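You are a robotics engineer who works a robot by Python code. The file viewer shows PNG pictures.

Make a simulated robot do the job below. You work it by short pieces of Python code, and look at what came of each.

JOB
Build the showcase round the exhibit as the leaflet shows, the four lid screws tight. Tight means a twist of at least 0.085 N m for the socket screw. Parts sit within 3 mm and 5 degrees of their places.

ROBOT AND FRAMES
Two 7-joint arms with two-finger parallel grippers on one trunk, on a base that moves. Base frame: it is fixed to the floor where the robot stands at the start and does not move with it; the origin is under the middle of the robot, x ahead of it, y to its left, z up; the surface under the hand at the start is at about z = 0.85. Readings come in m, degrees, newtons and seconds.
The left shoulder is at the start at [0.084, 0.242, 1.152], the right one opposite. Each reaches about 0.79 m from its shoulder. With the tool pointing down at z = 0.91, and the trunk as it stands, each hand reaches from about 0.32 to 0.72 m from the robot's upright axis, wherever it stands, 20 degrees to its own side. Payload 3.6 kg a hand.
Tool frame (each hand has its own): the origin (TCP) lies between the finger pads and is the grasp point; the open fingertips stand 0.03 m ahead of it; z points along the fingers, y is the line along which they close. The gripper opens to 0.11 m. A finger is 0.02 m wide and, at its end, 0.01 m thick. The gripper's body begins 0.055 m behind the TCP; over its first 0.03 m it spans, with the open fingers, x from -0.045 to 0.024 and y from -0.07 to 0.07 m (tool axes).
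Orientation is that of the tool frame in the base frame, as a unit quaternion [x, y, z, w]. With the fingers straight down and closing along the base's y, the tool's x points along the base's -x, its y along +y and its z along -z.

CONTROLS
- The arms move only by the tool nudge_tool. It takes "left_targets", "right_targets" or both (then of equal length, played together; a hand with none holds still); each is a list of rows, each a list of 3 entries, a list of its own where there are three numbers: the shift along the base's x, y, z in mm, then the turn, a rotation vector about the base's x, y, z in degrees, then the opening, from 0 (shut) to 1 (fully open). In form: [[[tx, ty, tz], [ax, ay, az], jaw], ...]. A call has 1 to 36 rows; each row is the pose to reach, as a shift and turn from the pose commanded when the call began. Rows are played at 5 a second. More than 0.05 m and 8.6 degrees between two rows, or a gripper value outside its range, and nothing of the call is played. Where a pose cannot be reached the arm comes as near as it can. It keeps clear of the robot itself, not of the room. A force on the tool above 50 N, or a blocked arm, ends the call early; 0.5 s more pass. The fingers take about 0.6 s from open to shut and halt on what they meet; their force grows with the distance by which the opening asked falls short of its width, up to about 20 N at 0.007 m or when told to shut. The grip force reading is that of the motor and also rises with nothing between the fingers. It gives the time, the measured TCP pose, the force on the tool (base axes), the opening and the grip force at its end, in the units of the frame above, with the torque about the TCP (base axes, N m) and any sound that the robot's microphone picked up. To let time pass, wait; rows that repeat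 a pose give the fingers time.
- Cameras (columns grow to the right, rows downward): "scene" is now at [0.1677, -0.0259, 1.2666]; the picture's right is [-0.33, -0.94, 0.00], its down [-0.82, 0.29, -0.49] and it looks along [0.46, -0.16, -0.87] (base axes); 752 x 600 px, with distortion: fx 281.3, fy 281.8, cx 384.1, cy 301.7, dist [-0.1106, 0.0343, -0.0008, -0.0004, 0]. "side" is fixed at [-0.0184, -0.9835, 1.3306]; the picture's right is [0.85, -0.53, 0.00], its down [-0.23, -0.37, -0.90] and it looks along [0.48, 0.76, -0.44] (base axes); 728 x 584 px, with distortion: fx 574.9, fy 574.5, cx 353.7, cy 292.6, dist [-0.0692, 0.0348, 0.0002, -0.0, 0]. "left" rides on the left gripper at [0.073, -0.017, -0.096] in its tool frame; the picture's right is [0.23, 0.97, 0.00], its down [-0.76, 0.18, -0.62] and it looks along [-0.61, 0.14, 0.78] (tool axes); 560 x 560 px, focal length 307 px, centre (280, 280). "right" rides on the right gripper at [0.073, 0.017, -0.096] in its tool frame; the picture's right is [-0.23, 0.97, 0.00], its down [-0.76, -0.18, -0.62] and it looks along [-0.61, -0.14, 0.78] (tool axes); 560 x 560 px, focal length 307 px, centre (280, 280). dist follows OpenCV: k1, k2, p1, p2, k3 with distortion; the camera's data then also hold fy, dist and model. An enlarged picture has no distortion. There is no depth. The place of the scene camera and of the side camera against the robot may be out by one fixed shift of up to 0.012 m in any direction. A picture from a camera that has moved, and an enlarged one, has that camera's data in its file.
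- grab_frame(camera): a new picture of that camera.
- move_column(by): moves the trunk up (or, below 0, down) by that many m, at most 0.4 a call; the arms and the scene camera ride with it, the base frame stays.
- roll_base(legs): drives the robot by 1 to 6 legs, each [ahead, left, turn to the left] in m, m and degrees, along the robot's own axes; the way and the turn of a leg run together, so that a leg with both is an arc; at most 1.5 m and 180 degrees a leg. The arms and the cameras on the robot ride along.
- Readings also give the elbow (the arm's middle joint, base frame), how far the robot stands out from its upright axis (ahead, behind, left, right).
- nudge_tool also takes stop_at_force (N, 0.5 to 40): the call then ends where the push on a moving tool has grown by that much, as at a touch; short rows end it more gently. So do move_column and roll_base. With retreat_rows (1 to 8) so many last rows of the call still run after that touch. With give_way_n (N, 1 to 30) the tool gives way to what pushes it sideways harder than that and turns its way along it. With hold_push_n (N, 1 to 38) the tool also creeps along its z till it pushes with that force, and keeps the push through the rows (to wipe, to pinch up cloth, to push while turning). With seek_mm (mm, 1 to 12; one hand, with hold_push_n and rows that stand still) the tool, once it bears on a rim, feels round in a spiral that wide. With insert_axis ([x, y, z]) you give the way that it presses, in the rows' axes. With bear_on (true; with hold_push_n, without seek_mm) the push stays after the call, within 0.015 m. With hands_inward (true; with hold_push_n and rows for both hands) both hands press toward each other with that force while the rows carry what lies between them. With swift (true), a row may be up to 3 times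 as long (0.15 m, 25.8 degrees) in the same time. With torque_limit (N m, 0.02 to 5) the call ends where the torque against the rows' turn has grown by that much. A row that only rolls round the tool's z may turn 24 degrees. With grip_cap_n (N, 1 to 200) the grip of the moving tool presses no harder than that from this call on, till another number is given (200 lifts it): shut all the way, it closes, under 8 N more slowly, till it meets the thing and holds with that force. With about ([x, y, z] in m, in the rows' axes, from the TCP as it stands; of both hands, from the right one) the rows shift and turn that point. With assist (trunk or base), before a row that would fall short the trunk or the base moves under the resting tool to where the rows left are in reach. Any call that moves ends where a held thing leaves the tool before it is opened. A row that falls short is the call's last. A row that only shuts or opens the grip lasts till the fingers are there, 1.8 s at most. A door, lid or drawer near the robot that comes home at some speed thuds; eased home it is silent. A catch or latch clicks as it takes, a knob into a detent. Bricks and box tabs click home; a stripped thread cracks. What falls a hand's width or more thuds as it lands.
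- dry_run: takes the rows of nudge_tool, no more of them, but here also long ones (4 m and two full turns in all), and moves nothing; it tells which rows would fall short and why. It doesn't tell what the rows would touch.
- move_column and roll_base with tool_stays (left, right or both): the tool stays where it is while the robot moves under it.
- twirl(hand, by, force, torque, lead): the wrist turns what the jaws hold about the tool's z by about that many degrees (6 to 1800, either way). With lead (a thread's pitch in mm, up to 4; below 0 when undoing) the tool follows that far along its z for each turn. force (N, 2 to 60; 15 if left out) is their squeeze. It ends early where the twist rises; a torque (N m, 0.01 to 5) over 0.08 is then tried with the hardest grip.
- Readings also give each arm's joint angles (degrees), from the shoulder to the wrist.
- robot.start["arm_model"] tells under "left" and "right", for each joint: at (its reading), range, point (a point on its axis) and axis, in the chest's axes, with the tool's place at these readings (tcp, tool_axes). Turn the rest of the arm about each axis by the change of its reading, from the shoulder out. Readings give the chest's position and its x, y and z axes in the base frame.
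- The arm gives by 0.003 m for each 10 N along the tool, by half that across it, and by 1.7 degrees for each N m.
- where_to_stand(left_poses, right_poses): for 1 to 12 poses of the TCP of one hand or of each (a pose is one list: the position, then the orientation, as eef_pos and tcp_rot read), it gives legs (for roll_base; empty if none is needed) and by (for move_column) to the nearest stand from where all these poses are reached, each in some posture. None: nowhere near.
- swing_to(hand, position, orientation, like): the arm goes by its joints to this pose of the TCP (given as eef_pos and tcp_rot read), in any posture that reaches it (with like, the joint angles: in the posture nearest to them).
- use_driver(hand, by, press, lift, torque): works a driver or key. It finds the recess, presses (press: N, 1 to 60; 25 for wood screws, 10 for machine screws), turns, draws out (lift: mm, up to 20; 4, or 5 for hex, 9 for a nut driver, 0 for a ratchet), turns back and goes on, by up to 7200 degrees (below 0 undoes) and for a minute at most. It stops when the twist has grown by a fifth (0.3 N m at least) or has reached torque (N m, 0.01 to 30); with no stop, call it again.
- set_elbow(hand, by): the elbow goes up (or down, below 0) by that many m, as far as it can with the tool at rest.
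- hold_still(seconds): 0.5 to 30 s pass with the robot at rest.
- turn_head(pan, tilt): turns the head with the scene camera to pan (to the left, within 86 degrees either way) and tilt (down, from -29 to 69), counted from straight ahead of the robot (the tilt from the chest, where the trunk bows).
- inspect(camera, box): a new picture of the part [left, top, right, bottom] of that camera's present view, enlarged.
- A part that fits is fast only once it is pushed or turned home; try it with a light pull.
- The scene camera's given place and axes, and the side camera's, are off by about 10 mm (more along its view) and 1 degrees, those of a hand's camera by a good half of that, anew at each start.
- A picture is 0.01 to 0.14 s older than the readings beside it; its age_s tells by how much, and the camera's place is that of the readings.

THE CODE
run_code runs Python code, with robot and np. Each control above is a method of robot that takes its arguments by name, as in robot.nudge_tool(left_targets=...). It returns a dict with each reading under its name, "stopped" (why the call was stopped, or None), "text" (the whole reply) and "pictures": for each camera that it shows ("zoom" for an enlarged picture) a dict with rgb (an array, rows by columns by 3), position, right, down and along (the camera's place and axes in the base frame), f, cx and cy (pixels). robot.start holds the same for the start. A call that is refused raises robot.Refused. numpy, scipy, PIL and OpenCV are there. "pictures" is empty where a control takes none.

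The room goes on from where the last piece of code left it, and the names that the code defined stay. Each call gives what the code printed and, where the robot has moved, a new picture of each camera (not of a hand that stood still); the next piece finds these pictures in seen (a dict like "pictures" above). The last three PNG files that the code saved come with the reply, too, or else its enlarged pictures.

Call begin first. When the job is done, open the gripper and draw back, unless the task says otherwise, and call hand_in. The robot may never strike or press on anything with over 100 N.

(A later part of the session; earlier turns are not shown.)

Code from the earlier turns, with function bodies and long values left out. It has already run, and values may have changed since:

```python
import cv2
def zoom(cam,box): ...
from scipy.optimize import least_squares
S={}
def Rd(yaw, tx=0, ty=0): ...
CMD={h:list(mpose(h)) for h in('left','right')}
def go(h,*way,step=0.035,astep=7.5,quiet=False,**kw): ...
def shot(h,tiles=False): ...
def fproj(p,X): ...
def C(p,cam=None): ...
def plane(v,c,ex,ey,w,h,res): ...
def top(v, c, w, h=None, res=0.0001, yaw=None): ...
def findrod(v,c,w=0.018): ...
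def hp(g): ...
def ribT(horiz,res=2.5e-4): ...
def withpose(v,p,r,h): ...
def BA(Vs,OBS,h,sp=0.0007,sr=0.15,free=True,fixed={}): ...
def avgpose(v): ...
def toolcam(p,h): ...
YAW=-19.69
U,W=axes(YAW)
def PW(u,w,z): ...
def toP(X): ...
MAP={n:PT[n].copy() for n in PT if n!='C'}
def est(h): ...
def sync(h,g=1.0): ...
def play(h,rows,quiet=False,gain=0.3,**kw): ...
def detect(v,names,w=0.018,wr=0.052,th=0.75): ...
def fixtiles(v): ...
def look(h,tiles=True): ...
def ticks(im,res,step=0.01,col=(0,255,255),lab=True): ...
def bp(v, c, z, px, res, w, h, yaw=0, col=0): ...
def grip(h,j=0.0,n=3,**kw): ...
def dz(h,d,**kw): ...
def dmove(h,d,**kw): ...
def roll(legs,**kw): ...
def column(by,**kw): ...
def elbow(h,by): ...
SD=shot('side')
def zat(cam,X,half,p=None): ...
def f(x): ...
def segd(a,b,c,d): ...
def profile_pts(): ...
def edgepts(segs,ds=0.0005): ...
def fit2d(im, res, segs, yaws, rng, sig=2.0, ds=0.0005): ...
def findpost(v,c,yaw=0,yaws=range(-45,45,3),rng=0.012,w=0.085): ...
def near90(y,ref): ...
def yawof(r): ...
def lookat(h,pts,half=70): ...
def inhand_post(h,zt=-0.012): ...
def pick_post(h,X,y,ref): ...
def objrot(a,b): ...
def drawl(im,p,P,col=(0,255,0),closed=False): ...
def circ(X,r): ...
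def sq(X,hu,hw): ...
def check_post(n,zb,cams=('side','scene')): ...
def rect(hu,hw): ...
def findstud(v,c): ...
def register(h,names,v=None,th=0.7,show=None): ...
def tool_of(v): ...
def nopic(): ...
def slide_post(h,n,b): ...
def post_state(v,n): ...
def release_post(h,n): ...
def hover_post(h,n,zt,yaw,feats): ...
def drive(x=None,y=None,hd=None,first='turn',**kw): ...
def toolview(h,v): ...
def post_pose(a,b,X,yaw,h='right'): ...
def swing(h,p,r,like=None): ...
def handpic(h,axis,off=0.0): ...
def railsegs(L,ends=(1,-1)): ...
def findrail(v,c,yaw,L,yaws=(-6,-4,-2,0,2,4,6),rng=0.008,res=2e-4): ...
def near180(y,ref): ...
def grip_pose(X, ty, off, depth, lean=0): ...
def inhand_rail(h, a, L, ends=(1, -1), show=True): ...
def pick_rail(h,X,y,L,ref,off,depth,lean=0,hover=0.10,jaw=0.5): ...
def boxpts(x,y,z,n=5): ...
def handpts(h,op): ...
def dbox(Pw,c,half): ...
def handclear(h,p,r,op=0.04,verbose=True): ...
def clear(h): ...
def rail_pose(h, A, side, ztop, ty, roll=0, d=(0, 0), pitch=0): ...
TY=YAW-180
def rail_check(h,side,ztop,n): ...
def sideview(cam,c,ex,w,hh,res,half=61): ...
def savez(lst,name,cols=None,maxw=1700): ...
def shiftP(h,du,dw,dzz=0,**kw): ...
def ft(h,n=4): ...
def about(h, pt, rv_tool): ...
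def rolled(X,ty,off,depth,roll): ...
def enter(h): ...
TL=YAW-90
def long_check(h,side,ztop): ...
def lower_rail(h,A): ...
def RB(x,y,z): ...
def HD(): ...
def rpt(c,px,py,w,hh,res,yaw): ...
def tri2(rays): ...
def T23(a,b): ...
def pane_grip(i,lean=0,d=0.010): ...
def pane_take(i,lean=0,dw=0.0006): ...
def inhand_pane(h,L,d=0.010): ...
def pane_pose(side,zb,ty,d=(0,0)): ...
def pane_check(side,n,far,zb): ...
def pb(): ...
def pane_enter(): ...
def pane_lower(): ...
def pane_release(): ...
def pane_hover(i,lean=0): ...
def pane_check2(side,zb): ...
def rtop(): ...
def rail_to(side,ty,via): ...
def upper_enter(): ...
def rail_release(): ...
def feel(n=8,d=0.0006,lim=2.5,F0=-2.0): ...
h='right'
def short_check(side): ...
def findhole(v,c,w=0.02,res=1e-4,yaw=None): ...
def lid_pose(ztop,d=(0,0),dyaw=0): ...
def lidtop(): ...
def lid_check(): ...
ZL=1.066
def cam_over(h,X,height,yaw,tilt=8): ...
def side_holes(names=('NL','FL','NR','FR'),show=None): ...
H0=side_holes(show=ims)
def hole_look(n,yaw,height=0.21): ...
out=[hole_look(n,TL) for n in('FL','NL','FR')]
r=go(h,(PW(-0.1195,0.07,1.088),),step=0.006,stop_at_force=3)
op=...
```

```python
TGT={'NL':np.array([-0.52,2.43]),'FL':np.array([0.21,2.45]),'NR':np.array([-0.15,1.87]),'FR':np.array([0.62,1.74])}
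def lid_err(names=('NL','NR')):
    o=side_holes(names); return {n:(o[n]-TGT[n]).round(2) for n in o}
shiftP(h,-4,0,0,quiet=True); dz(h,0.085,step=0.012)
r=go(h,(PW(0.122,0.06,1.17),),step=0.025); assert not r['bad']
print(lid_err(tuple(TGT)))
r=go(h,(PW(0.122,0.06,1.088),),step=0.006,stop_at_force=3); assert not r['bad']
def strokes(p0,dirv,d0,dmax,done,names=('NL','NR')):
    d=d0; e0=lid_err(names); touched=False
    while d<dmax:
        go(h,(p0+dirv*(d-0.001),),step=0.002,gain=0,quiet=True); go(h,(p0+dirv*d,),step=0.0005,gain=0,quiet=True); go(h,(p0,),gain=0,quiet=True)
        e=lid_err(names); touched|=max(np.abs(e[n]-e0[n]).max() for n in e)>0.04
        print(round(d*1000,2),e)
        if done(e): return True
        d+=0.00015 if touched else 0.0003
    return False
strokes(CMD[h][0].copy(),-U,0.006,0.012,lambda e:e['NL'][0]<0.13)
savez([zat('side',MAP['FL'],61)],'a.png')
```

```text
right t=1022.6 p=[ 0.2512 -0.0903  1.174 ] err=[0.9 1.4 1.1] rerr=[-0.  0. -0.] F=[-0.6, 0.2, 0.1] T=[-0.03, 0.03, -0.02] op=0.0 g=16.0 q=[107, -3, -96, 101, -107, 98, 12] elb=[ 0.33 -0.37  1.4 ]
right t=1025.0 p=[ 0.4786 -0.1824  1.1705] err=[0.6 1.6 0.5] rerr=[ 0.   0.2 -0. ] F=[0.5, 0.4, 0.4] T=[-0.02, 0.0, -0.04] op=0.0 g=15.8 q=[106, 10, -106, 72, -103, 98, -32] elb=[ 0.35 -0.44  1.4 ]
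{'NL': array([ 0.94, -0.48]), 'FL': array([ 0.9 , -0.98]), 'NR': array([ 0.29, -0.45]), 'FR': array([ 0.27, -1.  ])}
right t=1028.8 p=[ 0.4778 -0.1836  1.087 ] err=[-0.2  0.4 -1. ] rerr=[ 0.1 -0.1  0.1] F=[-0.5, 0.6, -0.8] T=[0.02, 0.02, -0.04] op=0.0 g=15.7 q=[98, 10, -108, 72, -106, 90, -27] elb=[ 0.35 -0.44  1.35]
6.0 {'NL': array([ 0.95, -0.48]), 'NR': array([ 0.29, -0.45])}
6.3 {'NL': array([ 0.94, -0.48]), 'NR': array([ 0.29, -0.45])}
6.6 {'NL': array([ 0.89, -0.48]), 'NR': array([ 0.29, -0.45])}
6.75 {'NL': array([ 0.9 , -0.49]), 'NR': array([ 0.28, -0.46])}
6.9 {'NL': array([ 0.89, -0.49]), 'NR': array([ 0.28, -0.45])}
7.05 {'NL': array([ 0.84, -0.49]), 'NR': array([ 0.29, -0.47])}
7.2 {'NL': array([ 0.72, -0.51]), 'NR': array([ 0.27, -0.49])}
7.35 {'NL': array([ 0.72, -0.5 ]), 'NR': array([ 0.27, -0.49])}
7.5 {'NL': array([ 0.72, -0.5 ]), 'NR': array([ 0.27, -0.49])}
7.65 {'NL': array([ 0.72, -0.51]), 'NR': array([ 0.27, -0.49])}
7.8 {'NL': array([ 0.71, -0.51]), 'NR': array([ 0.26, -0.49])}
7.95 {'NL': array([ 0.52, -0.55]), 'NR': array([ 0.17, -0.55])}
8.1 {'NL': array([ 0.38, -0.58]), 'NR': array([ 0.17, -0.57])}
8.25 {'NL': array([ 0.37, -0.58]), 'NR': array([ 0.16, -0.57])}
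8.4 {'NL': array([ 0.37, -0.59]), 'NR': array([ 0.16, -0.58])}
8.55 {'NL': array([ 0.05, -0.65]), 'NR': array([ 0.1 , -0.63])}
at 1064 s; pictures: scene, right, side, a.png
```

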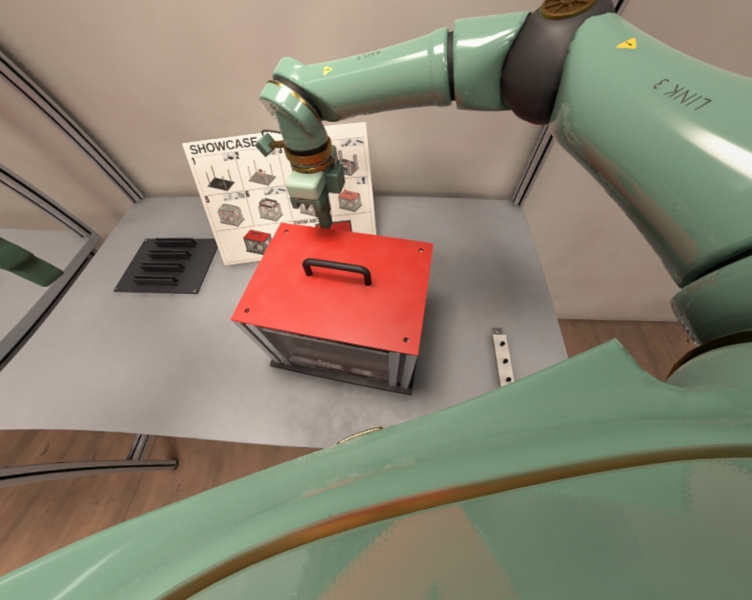

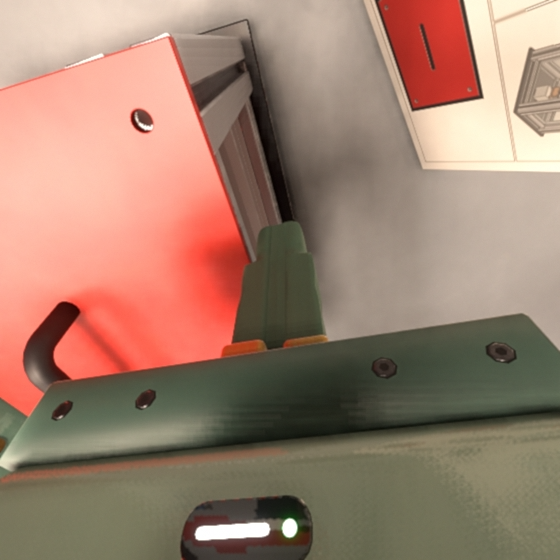

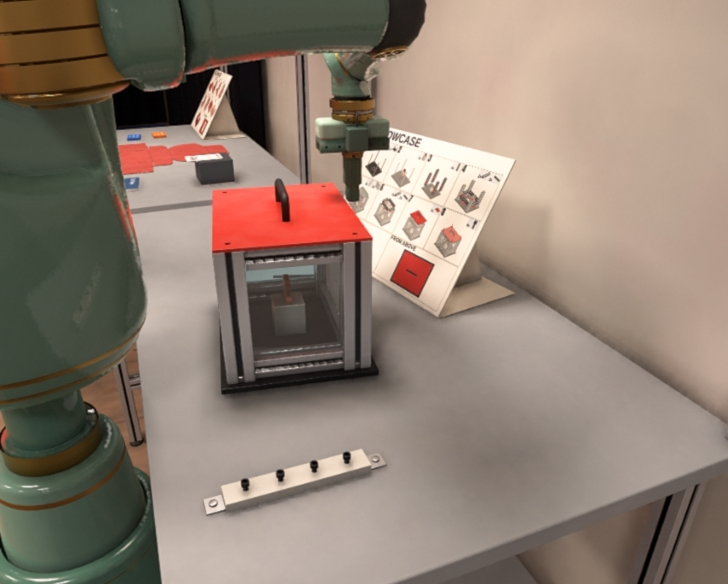

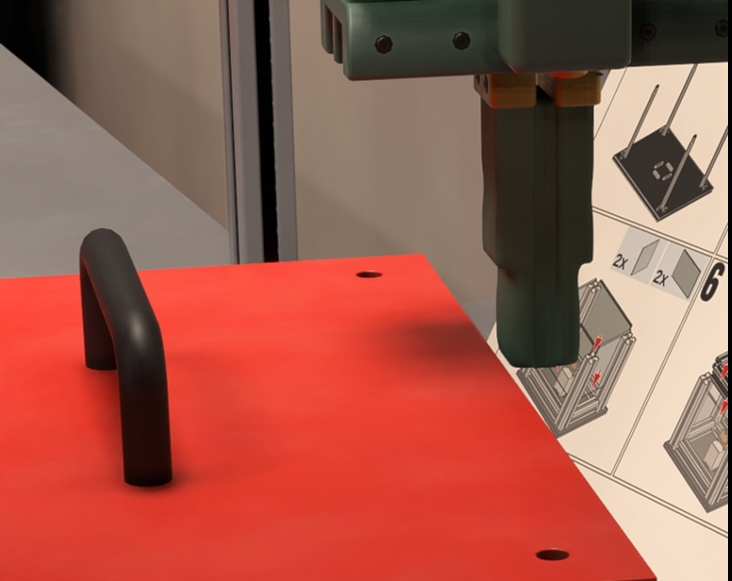

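```python
shiftP(h,3,0,0,quiet=True); dz(h,0.085,step=0.012)
r=go(h,(np.array([0.42,-0.38,1.17]),Rd(TY)),step=0.025); assert not r['bad']
drive(-0.135,-0.215,10,first='move')
print(lid_err(tuple(TGT)))
r=go(h,(PW(0.0,-0.162,1.15),Rd(TY)),step=0.02); dz(h,0,quiet=True)
r=go(h,(PW(0.0,-0.162,1.088),),step=0.006,stop_at_force=3); assert not r['bad']
strokes(CMD[h][0].copy(),W,0.0055,0.012,lambda e:(e['NR'][1]+e['FR'][1])/2>-0.14,('NR','FR'))
savez([zat('side',MAP['NR'],61)],'a.png')
```

```text
right t=1067.0 p=[ 0.4808 -0.1852  1.1722] err=[-0.1 -0.2 -0.6] rerr=[ 0.1 -0.1  0.1] F=[-0.7, -0.5, 0.9] T=[0.0, 0.01, -0.01] op=0.0 g=15.9 q=[106, 11, -105, 72, -104, 99, -32] elb=[ 0.35 -0.44  1.39]
right t=1069.8 p=[ 0.4201 -0.3798  1.1689] err=[ 0.1  0.2 -1.1] rerr=[-0.1 -0.1 -0. ] F=[-0.3, 0.3, 0.1] T=[0.01, 0.03, -0.02] op=0.0 g=15.8 q=[107, 50, -102, 111, -115, 103, 58] elb=[ 0.3  -0.64  1.38]
base [-0.1348, -0.2149, 10.1] stopped None chest [-0.1188, -0.2105, 1.3309]
{'NL': array([ 0.05, -0.68]), 'FL': array([-1.61, 10.65]), 'NR': array([ 0.1 , -0.62]), 'FR': array([ 0.02, -0.68])}
right t=1072.3 p=[ 0.2873 -0.351   1.1506] err=[-1.   0.9  0.6] rerr=[-0.3 -0.2  0.1] F=[-0.6, 0.4, 1.1] T=[-0.03, -0.01, -0.02] op=0.0 g=15.4 q=[104, 50, -102, 119, -117, 102, 66] elb=[ 0.2  -0.63  1.37]
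right t=1075.6 p=[ 0.287  -0.3504  1.0878] err=[-1.3  1.5 -0.2] rerr=[-0.1  0.1  0.1] F=[0.5, -0.2, 0.1] T=[0.03, 0.03, -0.01] op=0.0 g=16.5 q=[96, 50, -104, 118, -122, 95, 70] elb=[ 0.2  -0.62  1.34]
5.5 {'NR': array([ 0.1 , -0.61]), 'FR': array([ 0.12, -0.61])}
5.8 {'NR': array([ 0.11, -0.61]), 'FR': array([ 0.12, -0.61])}
6.1 {'NR': array([ 0.11, -0.61]), 'FR': array([ 0.12, -0.61])}
6.4 {'NR': array([ 0.11, -0.61]), 'FR': array([ 0.11, -0.61])}
6.7 {'NR': array([ 0.1 , -0.61]), 'FR': array([ 0.12, -0.61])}
7.0 {'NR': array([ 0.1 , -0.61]), 'FR': array([ 0.12, -0.61])}
7.3 {'NR': array([ 0.11, -0.61]), 'FR': array([ 0.12, -0.61])}
7.6 {'NR': array([ 0.1 , -0.61]), 'FR': array([ 0.12, -0.61])}
7.9 {'NR': array([ 0.06, -0.36]), 'FR': array([ 0.08, -0.41])}
8.05 {'NR': array([ 0.05, -0.37]), 'FR': array([ 0.08, -0.41])}
8.2 {'NR': array([ 0.1 , -0.23]), 'FR': array([ 0.12, -0.23])}
8.35 {'NR': array([0.12, 0.07]), 'FR': array([0.15, 0.09])}
at 1104 s; pictures: scene, right, left, side, a.png
```

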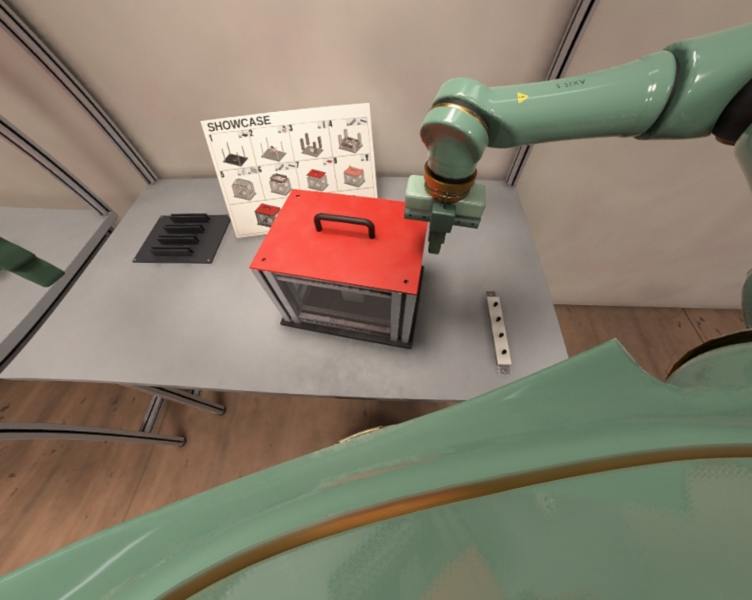

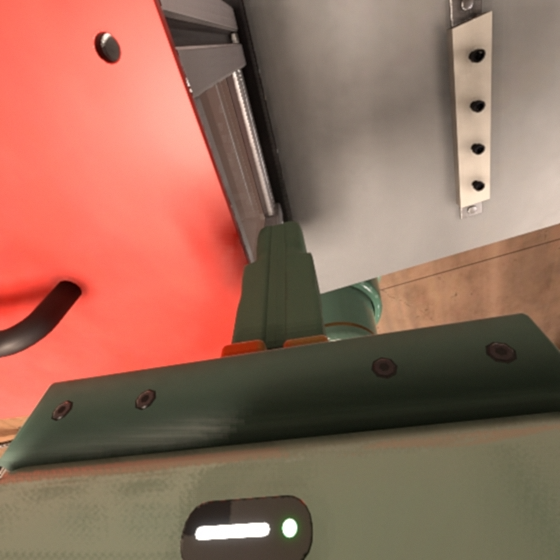

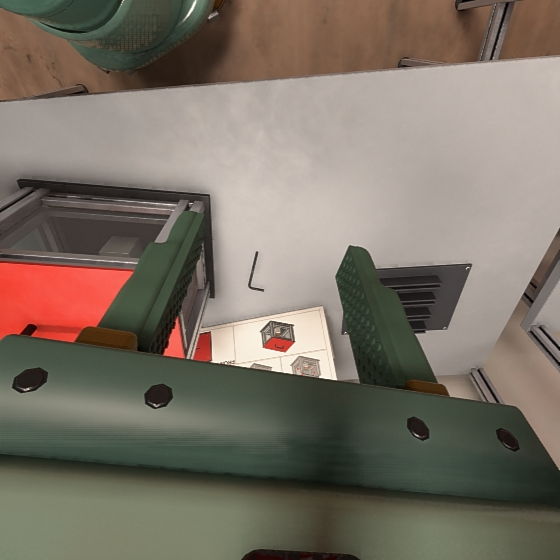

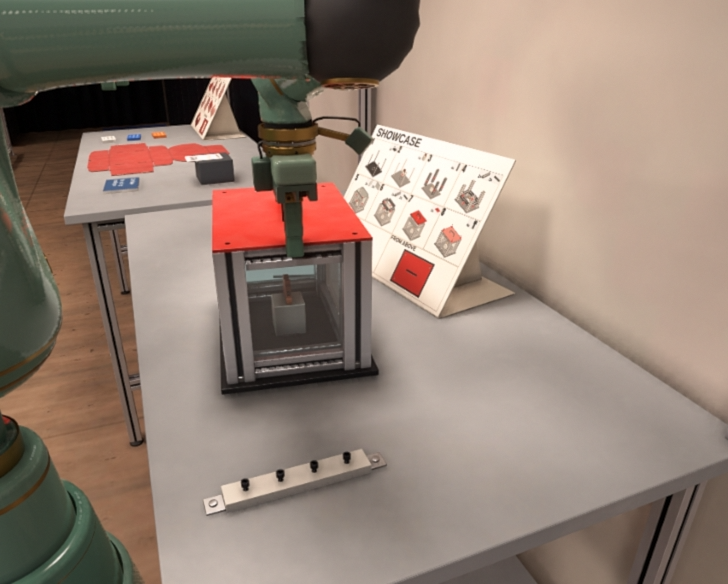

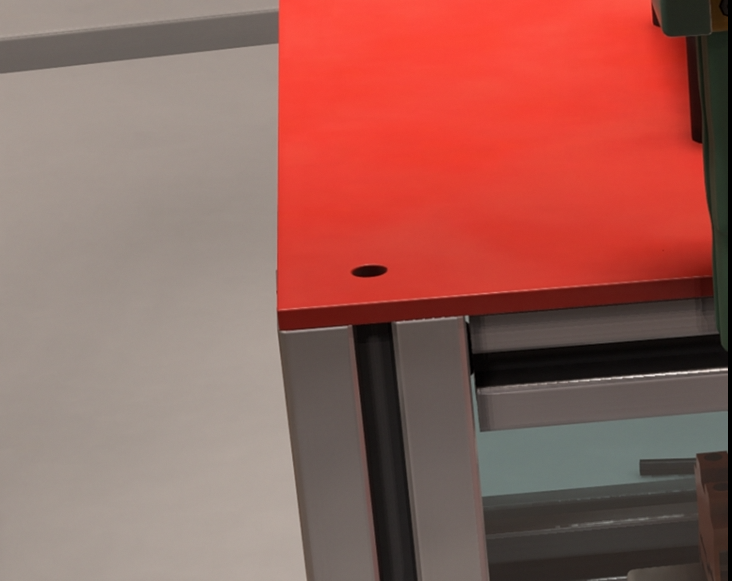

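```python
shiftP(h,0,-3,0,quiet=True); dz(h,0.085,step=0.012)
out=[hole_look(n,TL) for n in('NR','NL','FR')]
savez(out,'a.png',4); print(lid_err(tuple(TGT)))
XS=np.array([0.19,-0.513,0.88])
r=go(h,(np.array([0.27,-0.50,1.12]),Rd(-150),0.6),(np.array([0.215,-0.515,0.99]),Rd(-190.5)),step=0.025); assert not r['bad']
dz(h,0); v1=look(h)
r=go(h,(np.array([0.225,-0.55,0.97]),Rd(-110)),step=0.025); assert not r['bad']
dz(h,0); v2=look(h)
savez([ticks(top(v,XS,0.08,0.2,res=2e-4,yaw=-10.5)[0],2e-4,0.005) for v in(v1,v2)]+[zoom('side',[200,420,400,580])],'b.png')
```

```text
right t=1106.1 p=[ 0.2866 -0.3548  1.173 ] err=[-0.7 -0.3 -0.1] rerr=[-0.  -0.   0.1] F=[-0.5, 0.0, 0.0] T=[0.01, -0.01, 0.0] op=0.0 g=16.2 q=[106, 51, -100, 119, -116, 105, 64] elb=[ 0.19 -0.63  1.38]
NR hole vs map [ 0.04 -0.39  0.  ] dia 7.46 cam off [ -0.8  -0.9 210.7]
NL hole vs map [-0.01 -0.36  0.  ] dia 7.5 cam off [ -0.2  -0.7 210. ]
FR hole vs map [ 0.45 -0.23  0.  ] dia 7.46 cam off [  0.4   0.1 210.1]
{'NL': array([ 0.  , -0.02]), 'FL': array([-0.05, -0.04]), 'NR': array([0.12, 0.07]), 'FR': array([0.08, 0.05])}
right t=1118.9 p=[ 0.2141 -0.5154  0.9893] err=[-0.9 -0.4 -0.7] rerr=[0.5 0.3 0.1] F=[0.8, -0.4, 0.4] T=[-0.01, 0.03, -0.01] op=0.0662 g=0.1 q=[87, 80, -118, 127, -133, 76, 51] elb=[ 0.07 -0.73  1.31]
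right t=1119.1 p=[ 0.2142 -0.5153  0.9895] err=[-0.5 -0.1 -0.3] rerr=[0.3 0.2 0.1] F=[-0.3, 0.5, 0.0] T=[0.01, 0.0, 0.0] op=0.0662 g=0.0 q=[87, 80, -118, 127, -133, 76, 51] elb=[ 0.07 -0.73  1.31]
right t=1121.7 p=[ 0.2248 -0.5491  0.9702] err=[-0.2  0.9  0.2] rerr=[0.1 0.1 0. ] F=[-0.2, 0.2, 0.1] T=[0.02, 0.0, 0.0] op=0.0662 g=0.1 q=[87, 82, -120, 121, -131, 71, -35] elb=[ 0.06 -0.73  1.31]
right t=1122.0 p=[ 0.2248 -0.549   0.9704] err=[-0.1  0.8  0.3] rerr=[ 0.1 -0.2  0. ] F=[-0.1, -0.1, 0.3] T=[0.01, 0.01, 0.03] op=0.0662 g=0.0 q=[87, 82, -120, 121, -131, 71, -35] elb=[ 0.06 -0.73  1.31]
at 1122 s; pictures: scene, right, side, a.png, b.png
```

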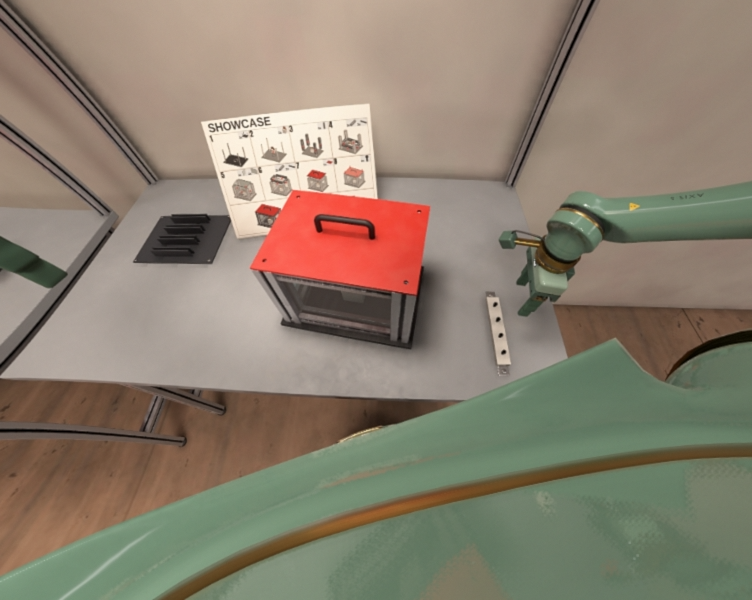

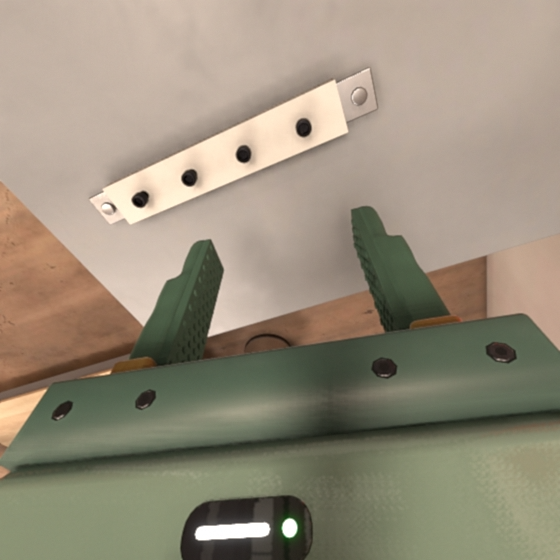

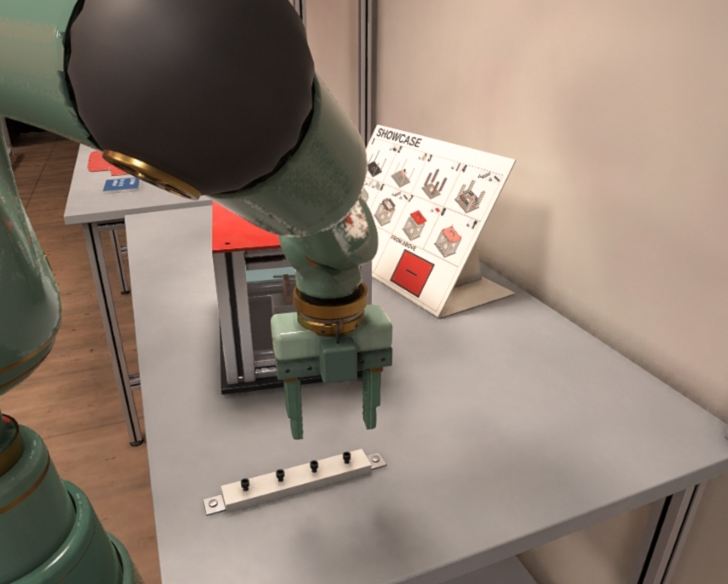

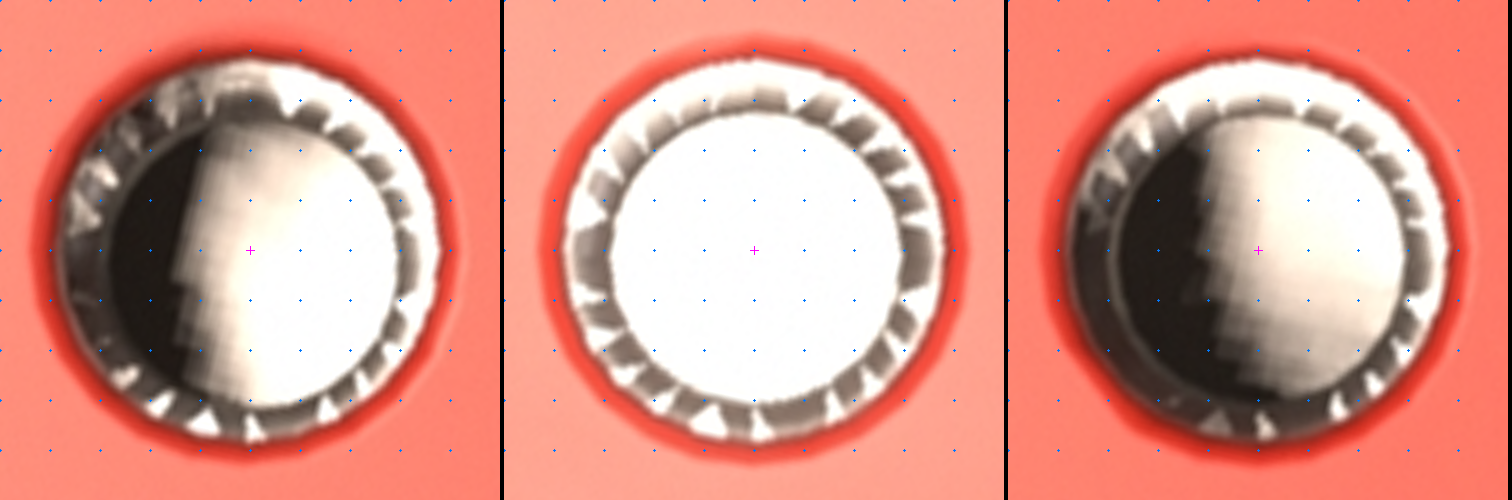

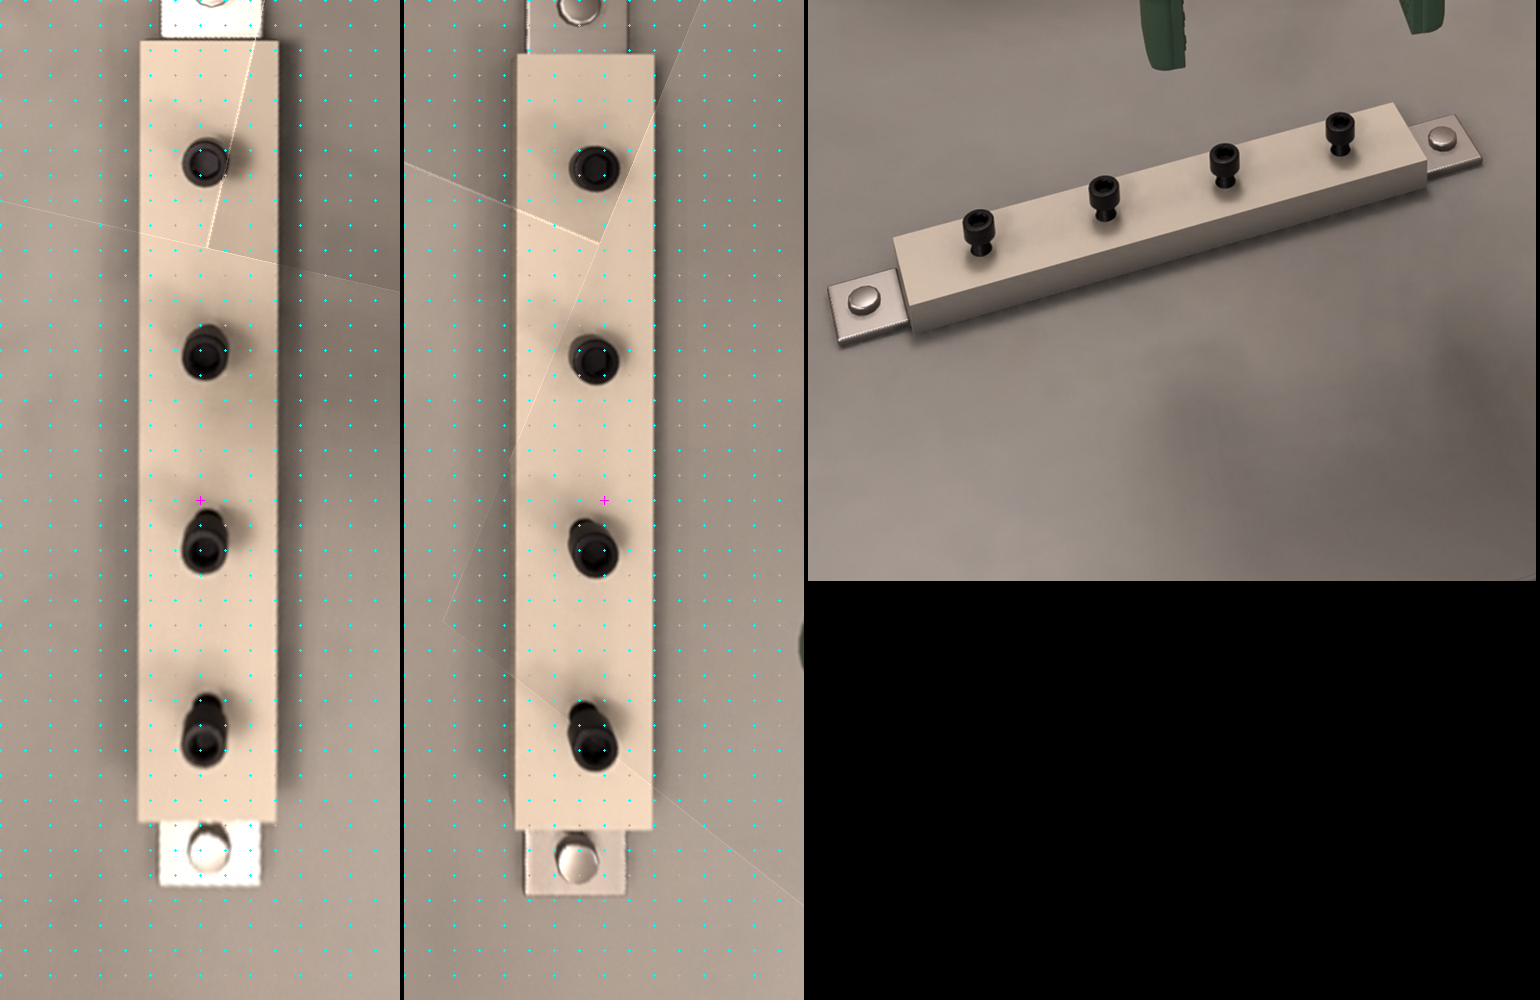

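```python
o1=C(v1)['position'];o2=C(v2)['position']; SC=[]
for a,b in[((205,163.5),(596,169)),((205,357),(596,362)),((204.5,551),(595.5,555)),((203.5,745),(595,749))]:
    X,e=tri2([(o1,rpt(XS,*a,0.08,0.2,2e-4,-10.5)),(o2,rpt(XS,b[0]-404,b[1],0.08,0.2,2e-4,-10.5))]); print(X,e); SC.append(X)
print(np.linalg.norm(np.diff(SC,axis=0),axis=1))
ims=[]
for X in SC[::3]:
    d=X-C(SD)['position']; ex=np.cross(d,[0,0,1]); ex/=np.linalg.norm(ex)
    c_=np.array([X[0],X[1],0.866]); ims.append(ticks(plane(dict(zat('side',c_,61),tiles=[]),c_,ex,[0,0,-1],0.03,0.035,5e-5)[0],5e-5,0.002))
print(np.degrees(np.arctan2(-d[2],np.linalg.norm(d[:2]))))
savez(ims,'a.png')
```

```text
[ 0.2547 -0.5254  0.8711] [np.float64(0.08), np.float64(0.08)]
[ 0.2149 -0.5181  0.871 ] [np.float64(0.06), np.float64(0.06)]
[ 0.1752 -0.5106  0.871 ] [np.float64(0.08), np.float64(0.08)]
[ 0.1355 -0.5031  0.8712] [np.float64(0.01), np.float64(0.01)]
[0.0404 0.0404 0.0404]
43.22888016696737
at 1122 s; pictures: a.png
```

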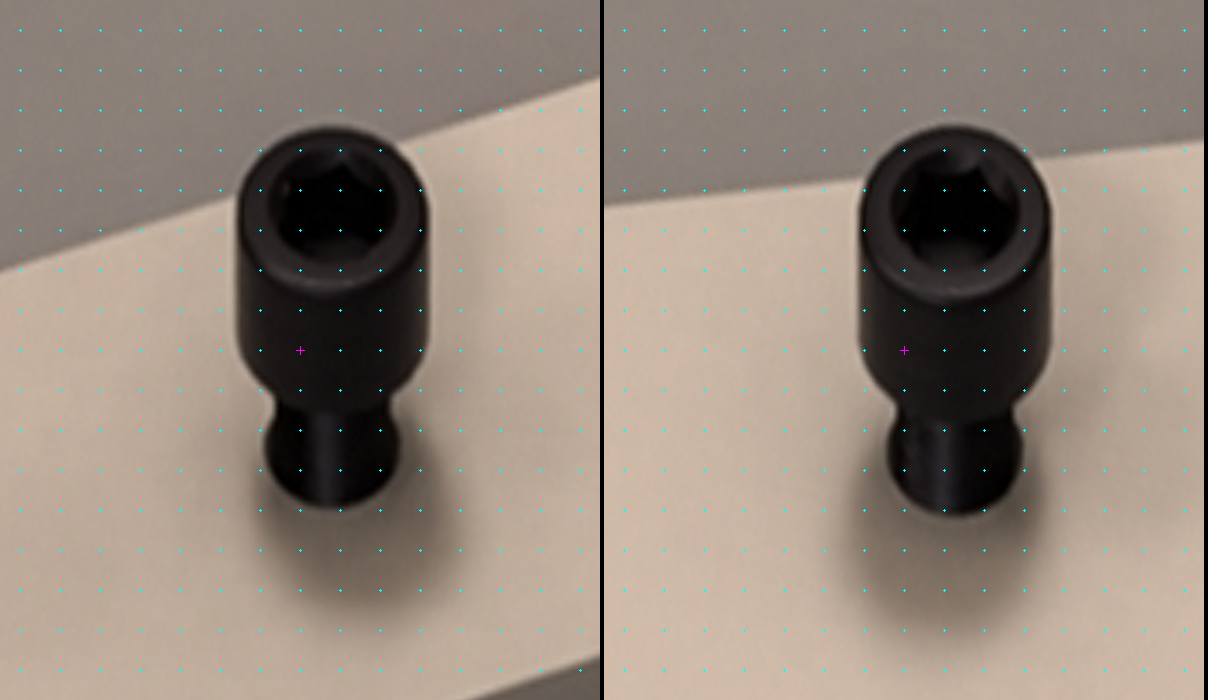

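```python
ZH=0.873
def findhead(v,c,w=0.024,res=6e-5,rad=0.00485):
    # the head's top rim: fit a circle of the head's size to the dark blob's outline on the side away from the camera
    im,_=top(v,c,w,res=res); g=im.astype(float).mean(2); thr=(np.percentile(g,70)+np.percentile(g,5))/2
    cs,_=cv2.findContours((g<min(thr,95)).astype(np.uint8),cv2.RETR_EXTERNAL,cv2.CHAIN_APPROX_NONE); P=max(cs,key=cv2.contourArea)[:,0].astype(float)
    d=toP(C(v)['position'])-toP(c); e=np.array([d[1],d[0]]); n=np.linalg.norm(e)
    if n>0.012:
        e/=n; t=P@e; P=P[t>t.max()-rad/res*1.0]
    s=least_squares(lambda x:np.hypot(P[:,0]-x[0],P[:,1]-x[1])-x[2],[*P.mean(0),rad/res],loss='soft_l1')
    o=im.copy(); cv2.circle(o,(int(round(s.x[0])),int(round(s.x[1]))),int(round(s.x[2])),(0,255,0),1)
    return rpt(c,s.x[0],s.x[1],w,w,res,YAW),s.x[2]*res*2,o
SC=[np.array([X[0],X[1],ZH]) for X in SC]
obs={i:[] for i in range(4)}; ims=[]
for k,(i,yaw) in enumerate([(3,-130),(1,-160),(0,-190.5)]):
    r=go(h,cam_over(h,SC[i],0.19,yaw),step=0.025,quiet=True); assert not r['bad']; dz(h,0,quiet=True)
    v=look(h)
    for j in range(4):
        uv=fproj(C(v),SC[j])[0]
        if 15<uv[1]<230 and 15<uv[0]<545:
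            v['tiles']=[zat(h,SC[j],47,v)]; X,d,im=findhead(v,SC[j]); obs[j].append(X); print(k,j,((X-SC[j])*1000).round(2),round(d*1000,2)); ims.append(im)
savez(ims,'a.png',4)
```

```text
0 2 [ 2.09 -0.67  0.  ] 9.68
0 3 [ 2.48 -0.83  0.  ] 9.64
1 1 [ 0.94 -0.31  0.  ] 10.18
1 2 [ 1.4  -0.01  0.  ] 9.69
2 0 [ 0.8  -0.06  0.  ] 10.45
2 1 [1.3 0.6 0. ] 9.74
at 1128 s; pictures: scene, right, side, a.png
```

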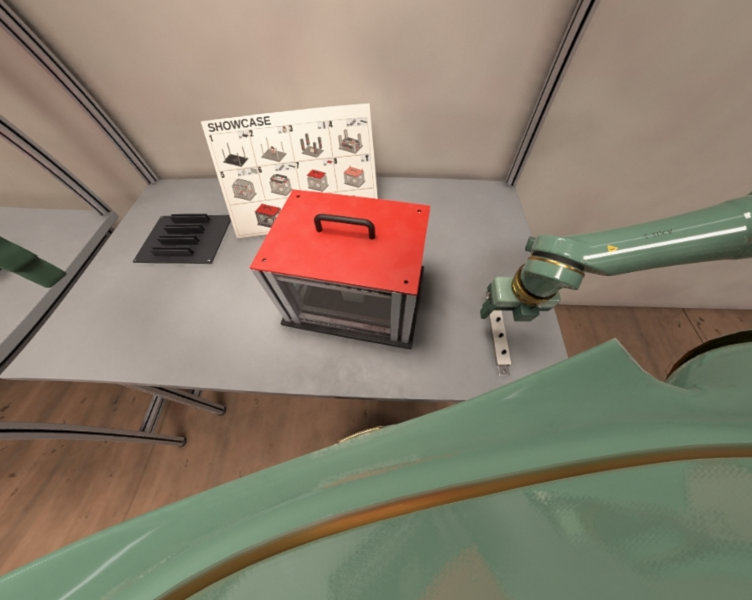

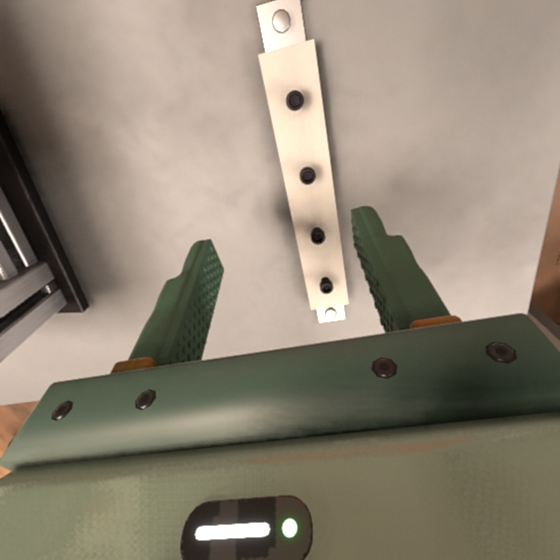

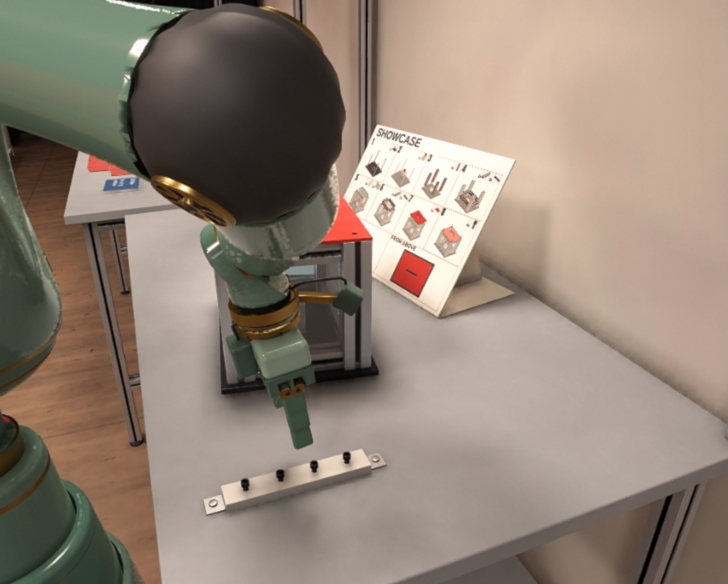

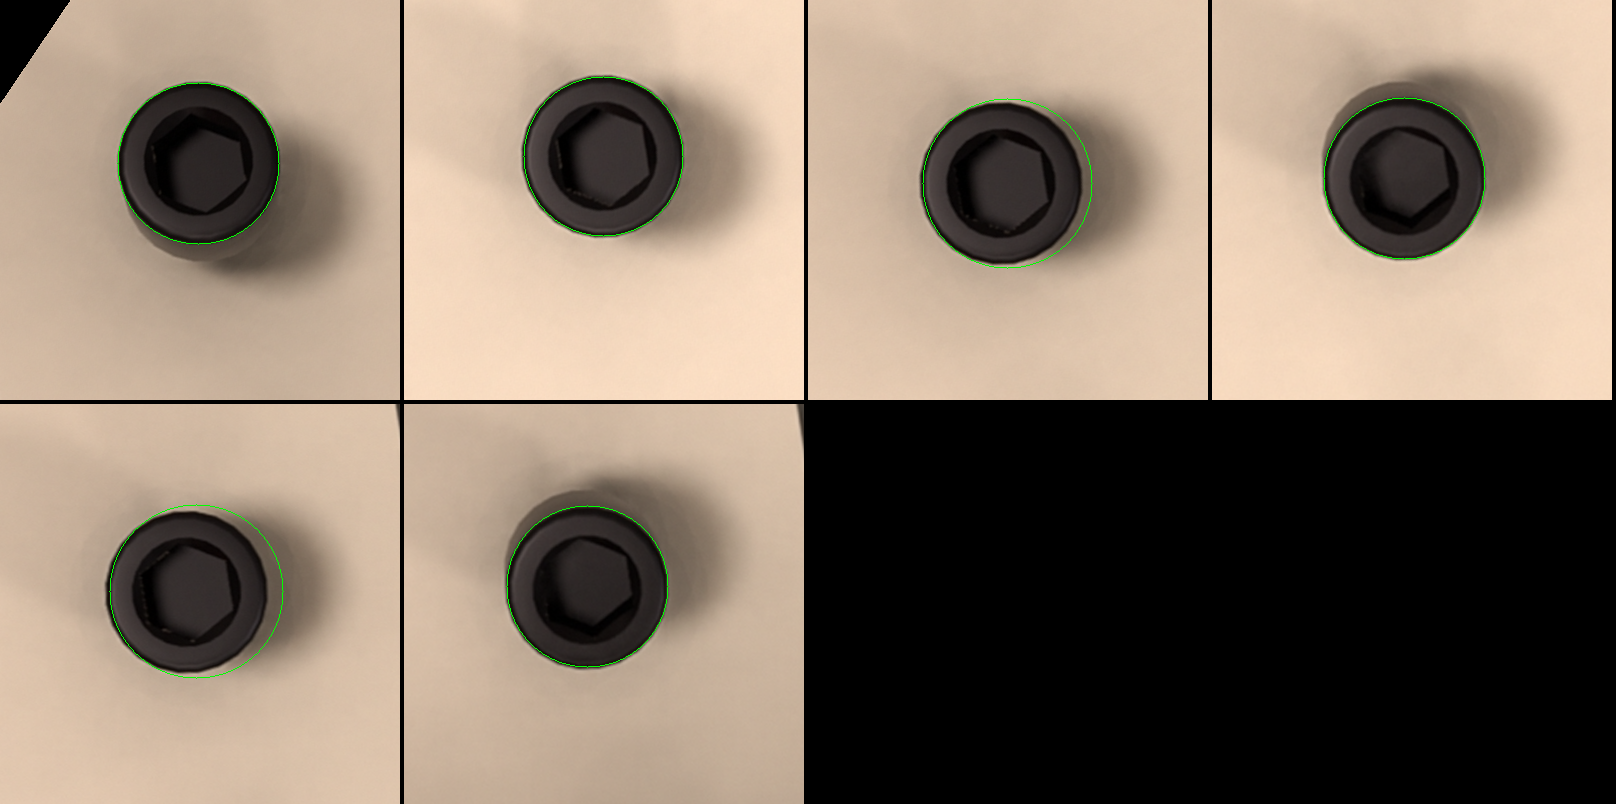

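```python
SC=[X+np.array([a,b,0])/1000 for X,(a,b) in zip(SC,[(0.95,0.35),(1.35,0.1),(1.75,-0.1),(2.15,-0.3)])]
SY=-190.5
def tool_pic(zt,w=0.03,res=6e-5):
    v=shot(h); t=toolview(h,v); t['tiles']=[zat(h,np.array([0,0,zt]),47,t)]
    return ticks(plane(t,[0,0,zt],[0,1,0],[-1,0,0],w,w,res)[0],res,0.002),t
def side_pic(c_,w=0.035,hh=0.04,res=7e-5):
    d=c_-C(SD)['position']; ex=np.cross(d,[0,0,1]); ex/=np.linalg.norm(ex)
    return ticks(plane(dict(zat('side',c_,61),tiles=[]),c_,ex,[0,0,-1],w,hh,res)[0],res,0.002)
GZ=0.0245   # head top in the tool
r=go(h,(SC[0]+[0,0,GZ+0.03],Rd(SY),0.2),step=0.015); dz(h,0,quiet=True)
r=go(h,(SC[0]+[0,0,GZ],Rd(SY)),step=0.004,stop_at_force=3); assert not r['bad']
print((est(h)[0]-SC[0])*1000)
savez([tool_pic(GZ)[0],side_pic(SC[0])],'a.png')
```

```text
right t=1128.9 p=[ 0.2552 -0.5255  0.9278] err=[-0.4 -0.4  0.3] rerr=[ 0.  -0.   0.1] F=[-0.3, -0.7, -0.7] T=[-0.01, 0.02, 0.0] op=0.0219 g=0.1 q=[77, 72, -114, 111, -130, 66, 50] elb=[ 0.11 -0.71  1.29]
right t=1131.3 p=[ 0.254  -0.5245  0.8965] err=[-1.6  0.6 -1. ] rerr=[-0.1 -0.1  0.1] F=[1.0, 0.2, -0.9] T=[-0.02, -0.02, 0.01] op=0.0219 g=0.1 q=[72, 68, -114, 107, -131, 61, 53] elb=[ 0.12 -0.7   1.27]
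[-0.6646 -0.0083 23.3893]
at 1131 s; pictures: scene, right, side, a.png
```

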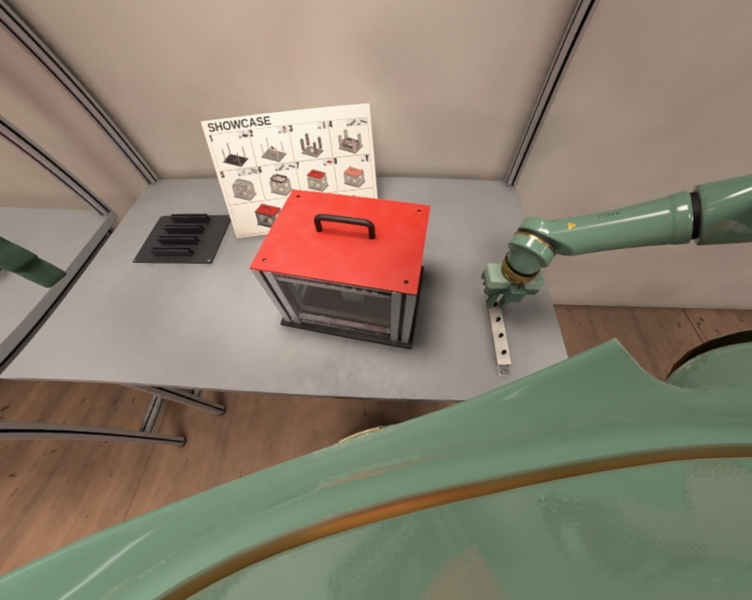

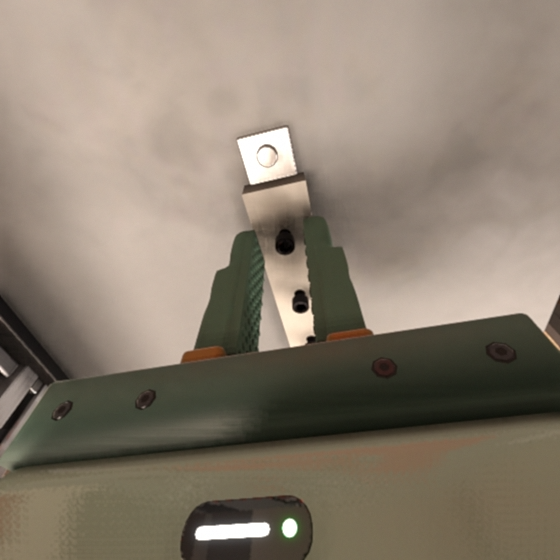

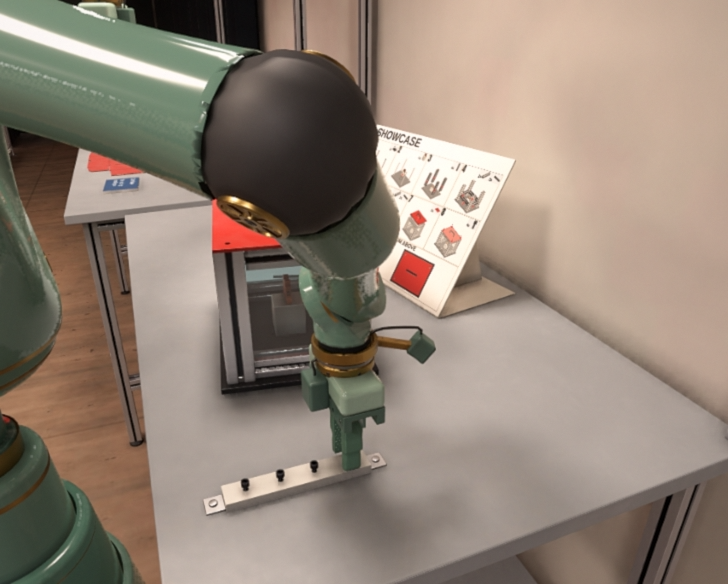

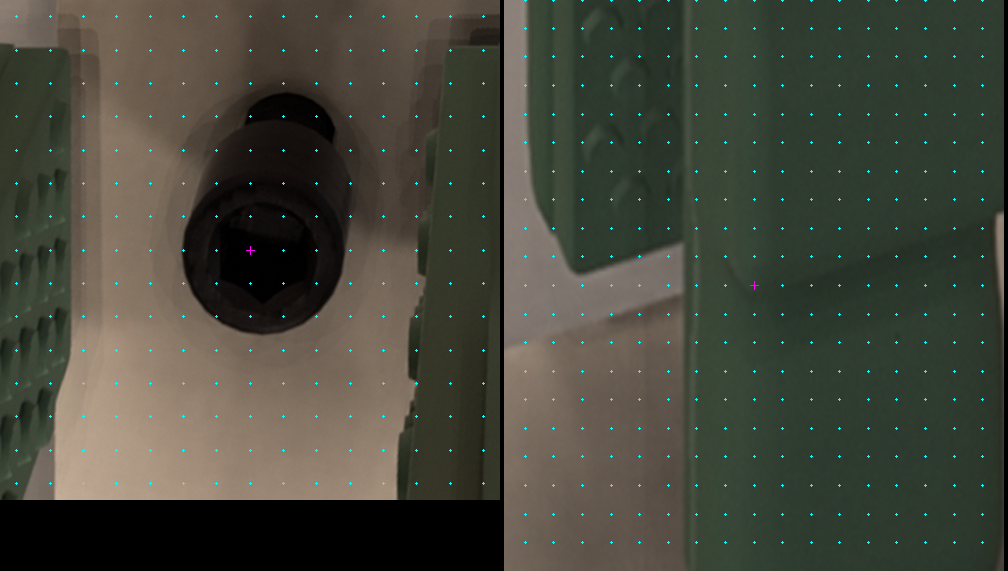

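```python
dmove(h,Rd(SY).apply([0.0002,0.0008,0]),gain=0)
im0=tool_pic(GZ)[0]
grip(h,0,4); print(ft(h,2)); zg=est(h)[0][2]-ZH; print('head top in the tool',zg)
r=dz(h,0.016,step=0.002,stop_at_force=5,gain=0); assert not r['bad']
r=dz(h,0.03,step=0.006)
im1=tool_pic(zg)[0]; im2=tool_pic(zg+0.022)[0]
savez([im0,im1,im2],'a.png')
```

```text
right t=1131.8 p=[ 0.2561 -0.5251  0.8964] err=[ 0.6  0.8 -0.8] rerr=[-0.1 -0.   0. ] F=[-0.3, -0.4, 0.0] T=[-0.04, 0.03, 0.02] op=0.0219 g=0.0 q=[72, 68, -114, 107, -130, 61, 53] elb=[ 0.12 -0.7   1.28]
right t=1133.0 p=[ 0.2555 -0.5245  0.8981] err=[0.  1.4 0.9] rerr=[-0.1  0.1  0. ] F=[-0.3, -0.1, 0.2] T=[0.01, -0.01, -0.04] op=0.0088 g=20.4 q=[72, 69, -114, 107, -130, 61, 53] elb=[ 0.11 -0.7   1.28]
(array([-0.2647,  0.0274, -0.05  ]), array([-0.0091, -0.0192,  0.005 ]))
head top in the tool 0.024485961987460225
right t=1136.1 p=[ 0.2547 -0.5256  0.914 ] err=[-0.8  0.3  0.8] rerr=[-0.1  0.1  0. ] F=[0.3, -0.6, 1.0] T=[-0.01, 0.01, -0.02] op=0.0088 g=20.1 q=[74, 70, -114, 109, -130, 64, 52] elb=[ 0.11 -0.7   1.28]
right t=1137.5 p=[ 0.2557 -0.5262  0.9427] err=[ 0.2 -0.3 -0.5] rerr=[-0.1 -0.   0. ] F=[0.2, -0.7, -0.2] T=[0.03, -0.01, -0.03] op=0.0088 g=19.7 q=[78, 73, -112, 113, -130, 69, 49] elb=[ 0.1  -0.71  1.29]
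at 1137 s; pictures: scene, right, side, a.png
```

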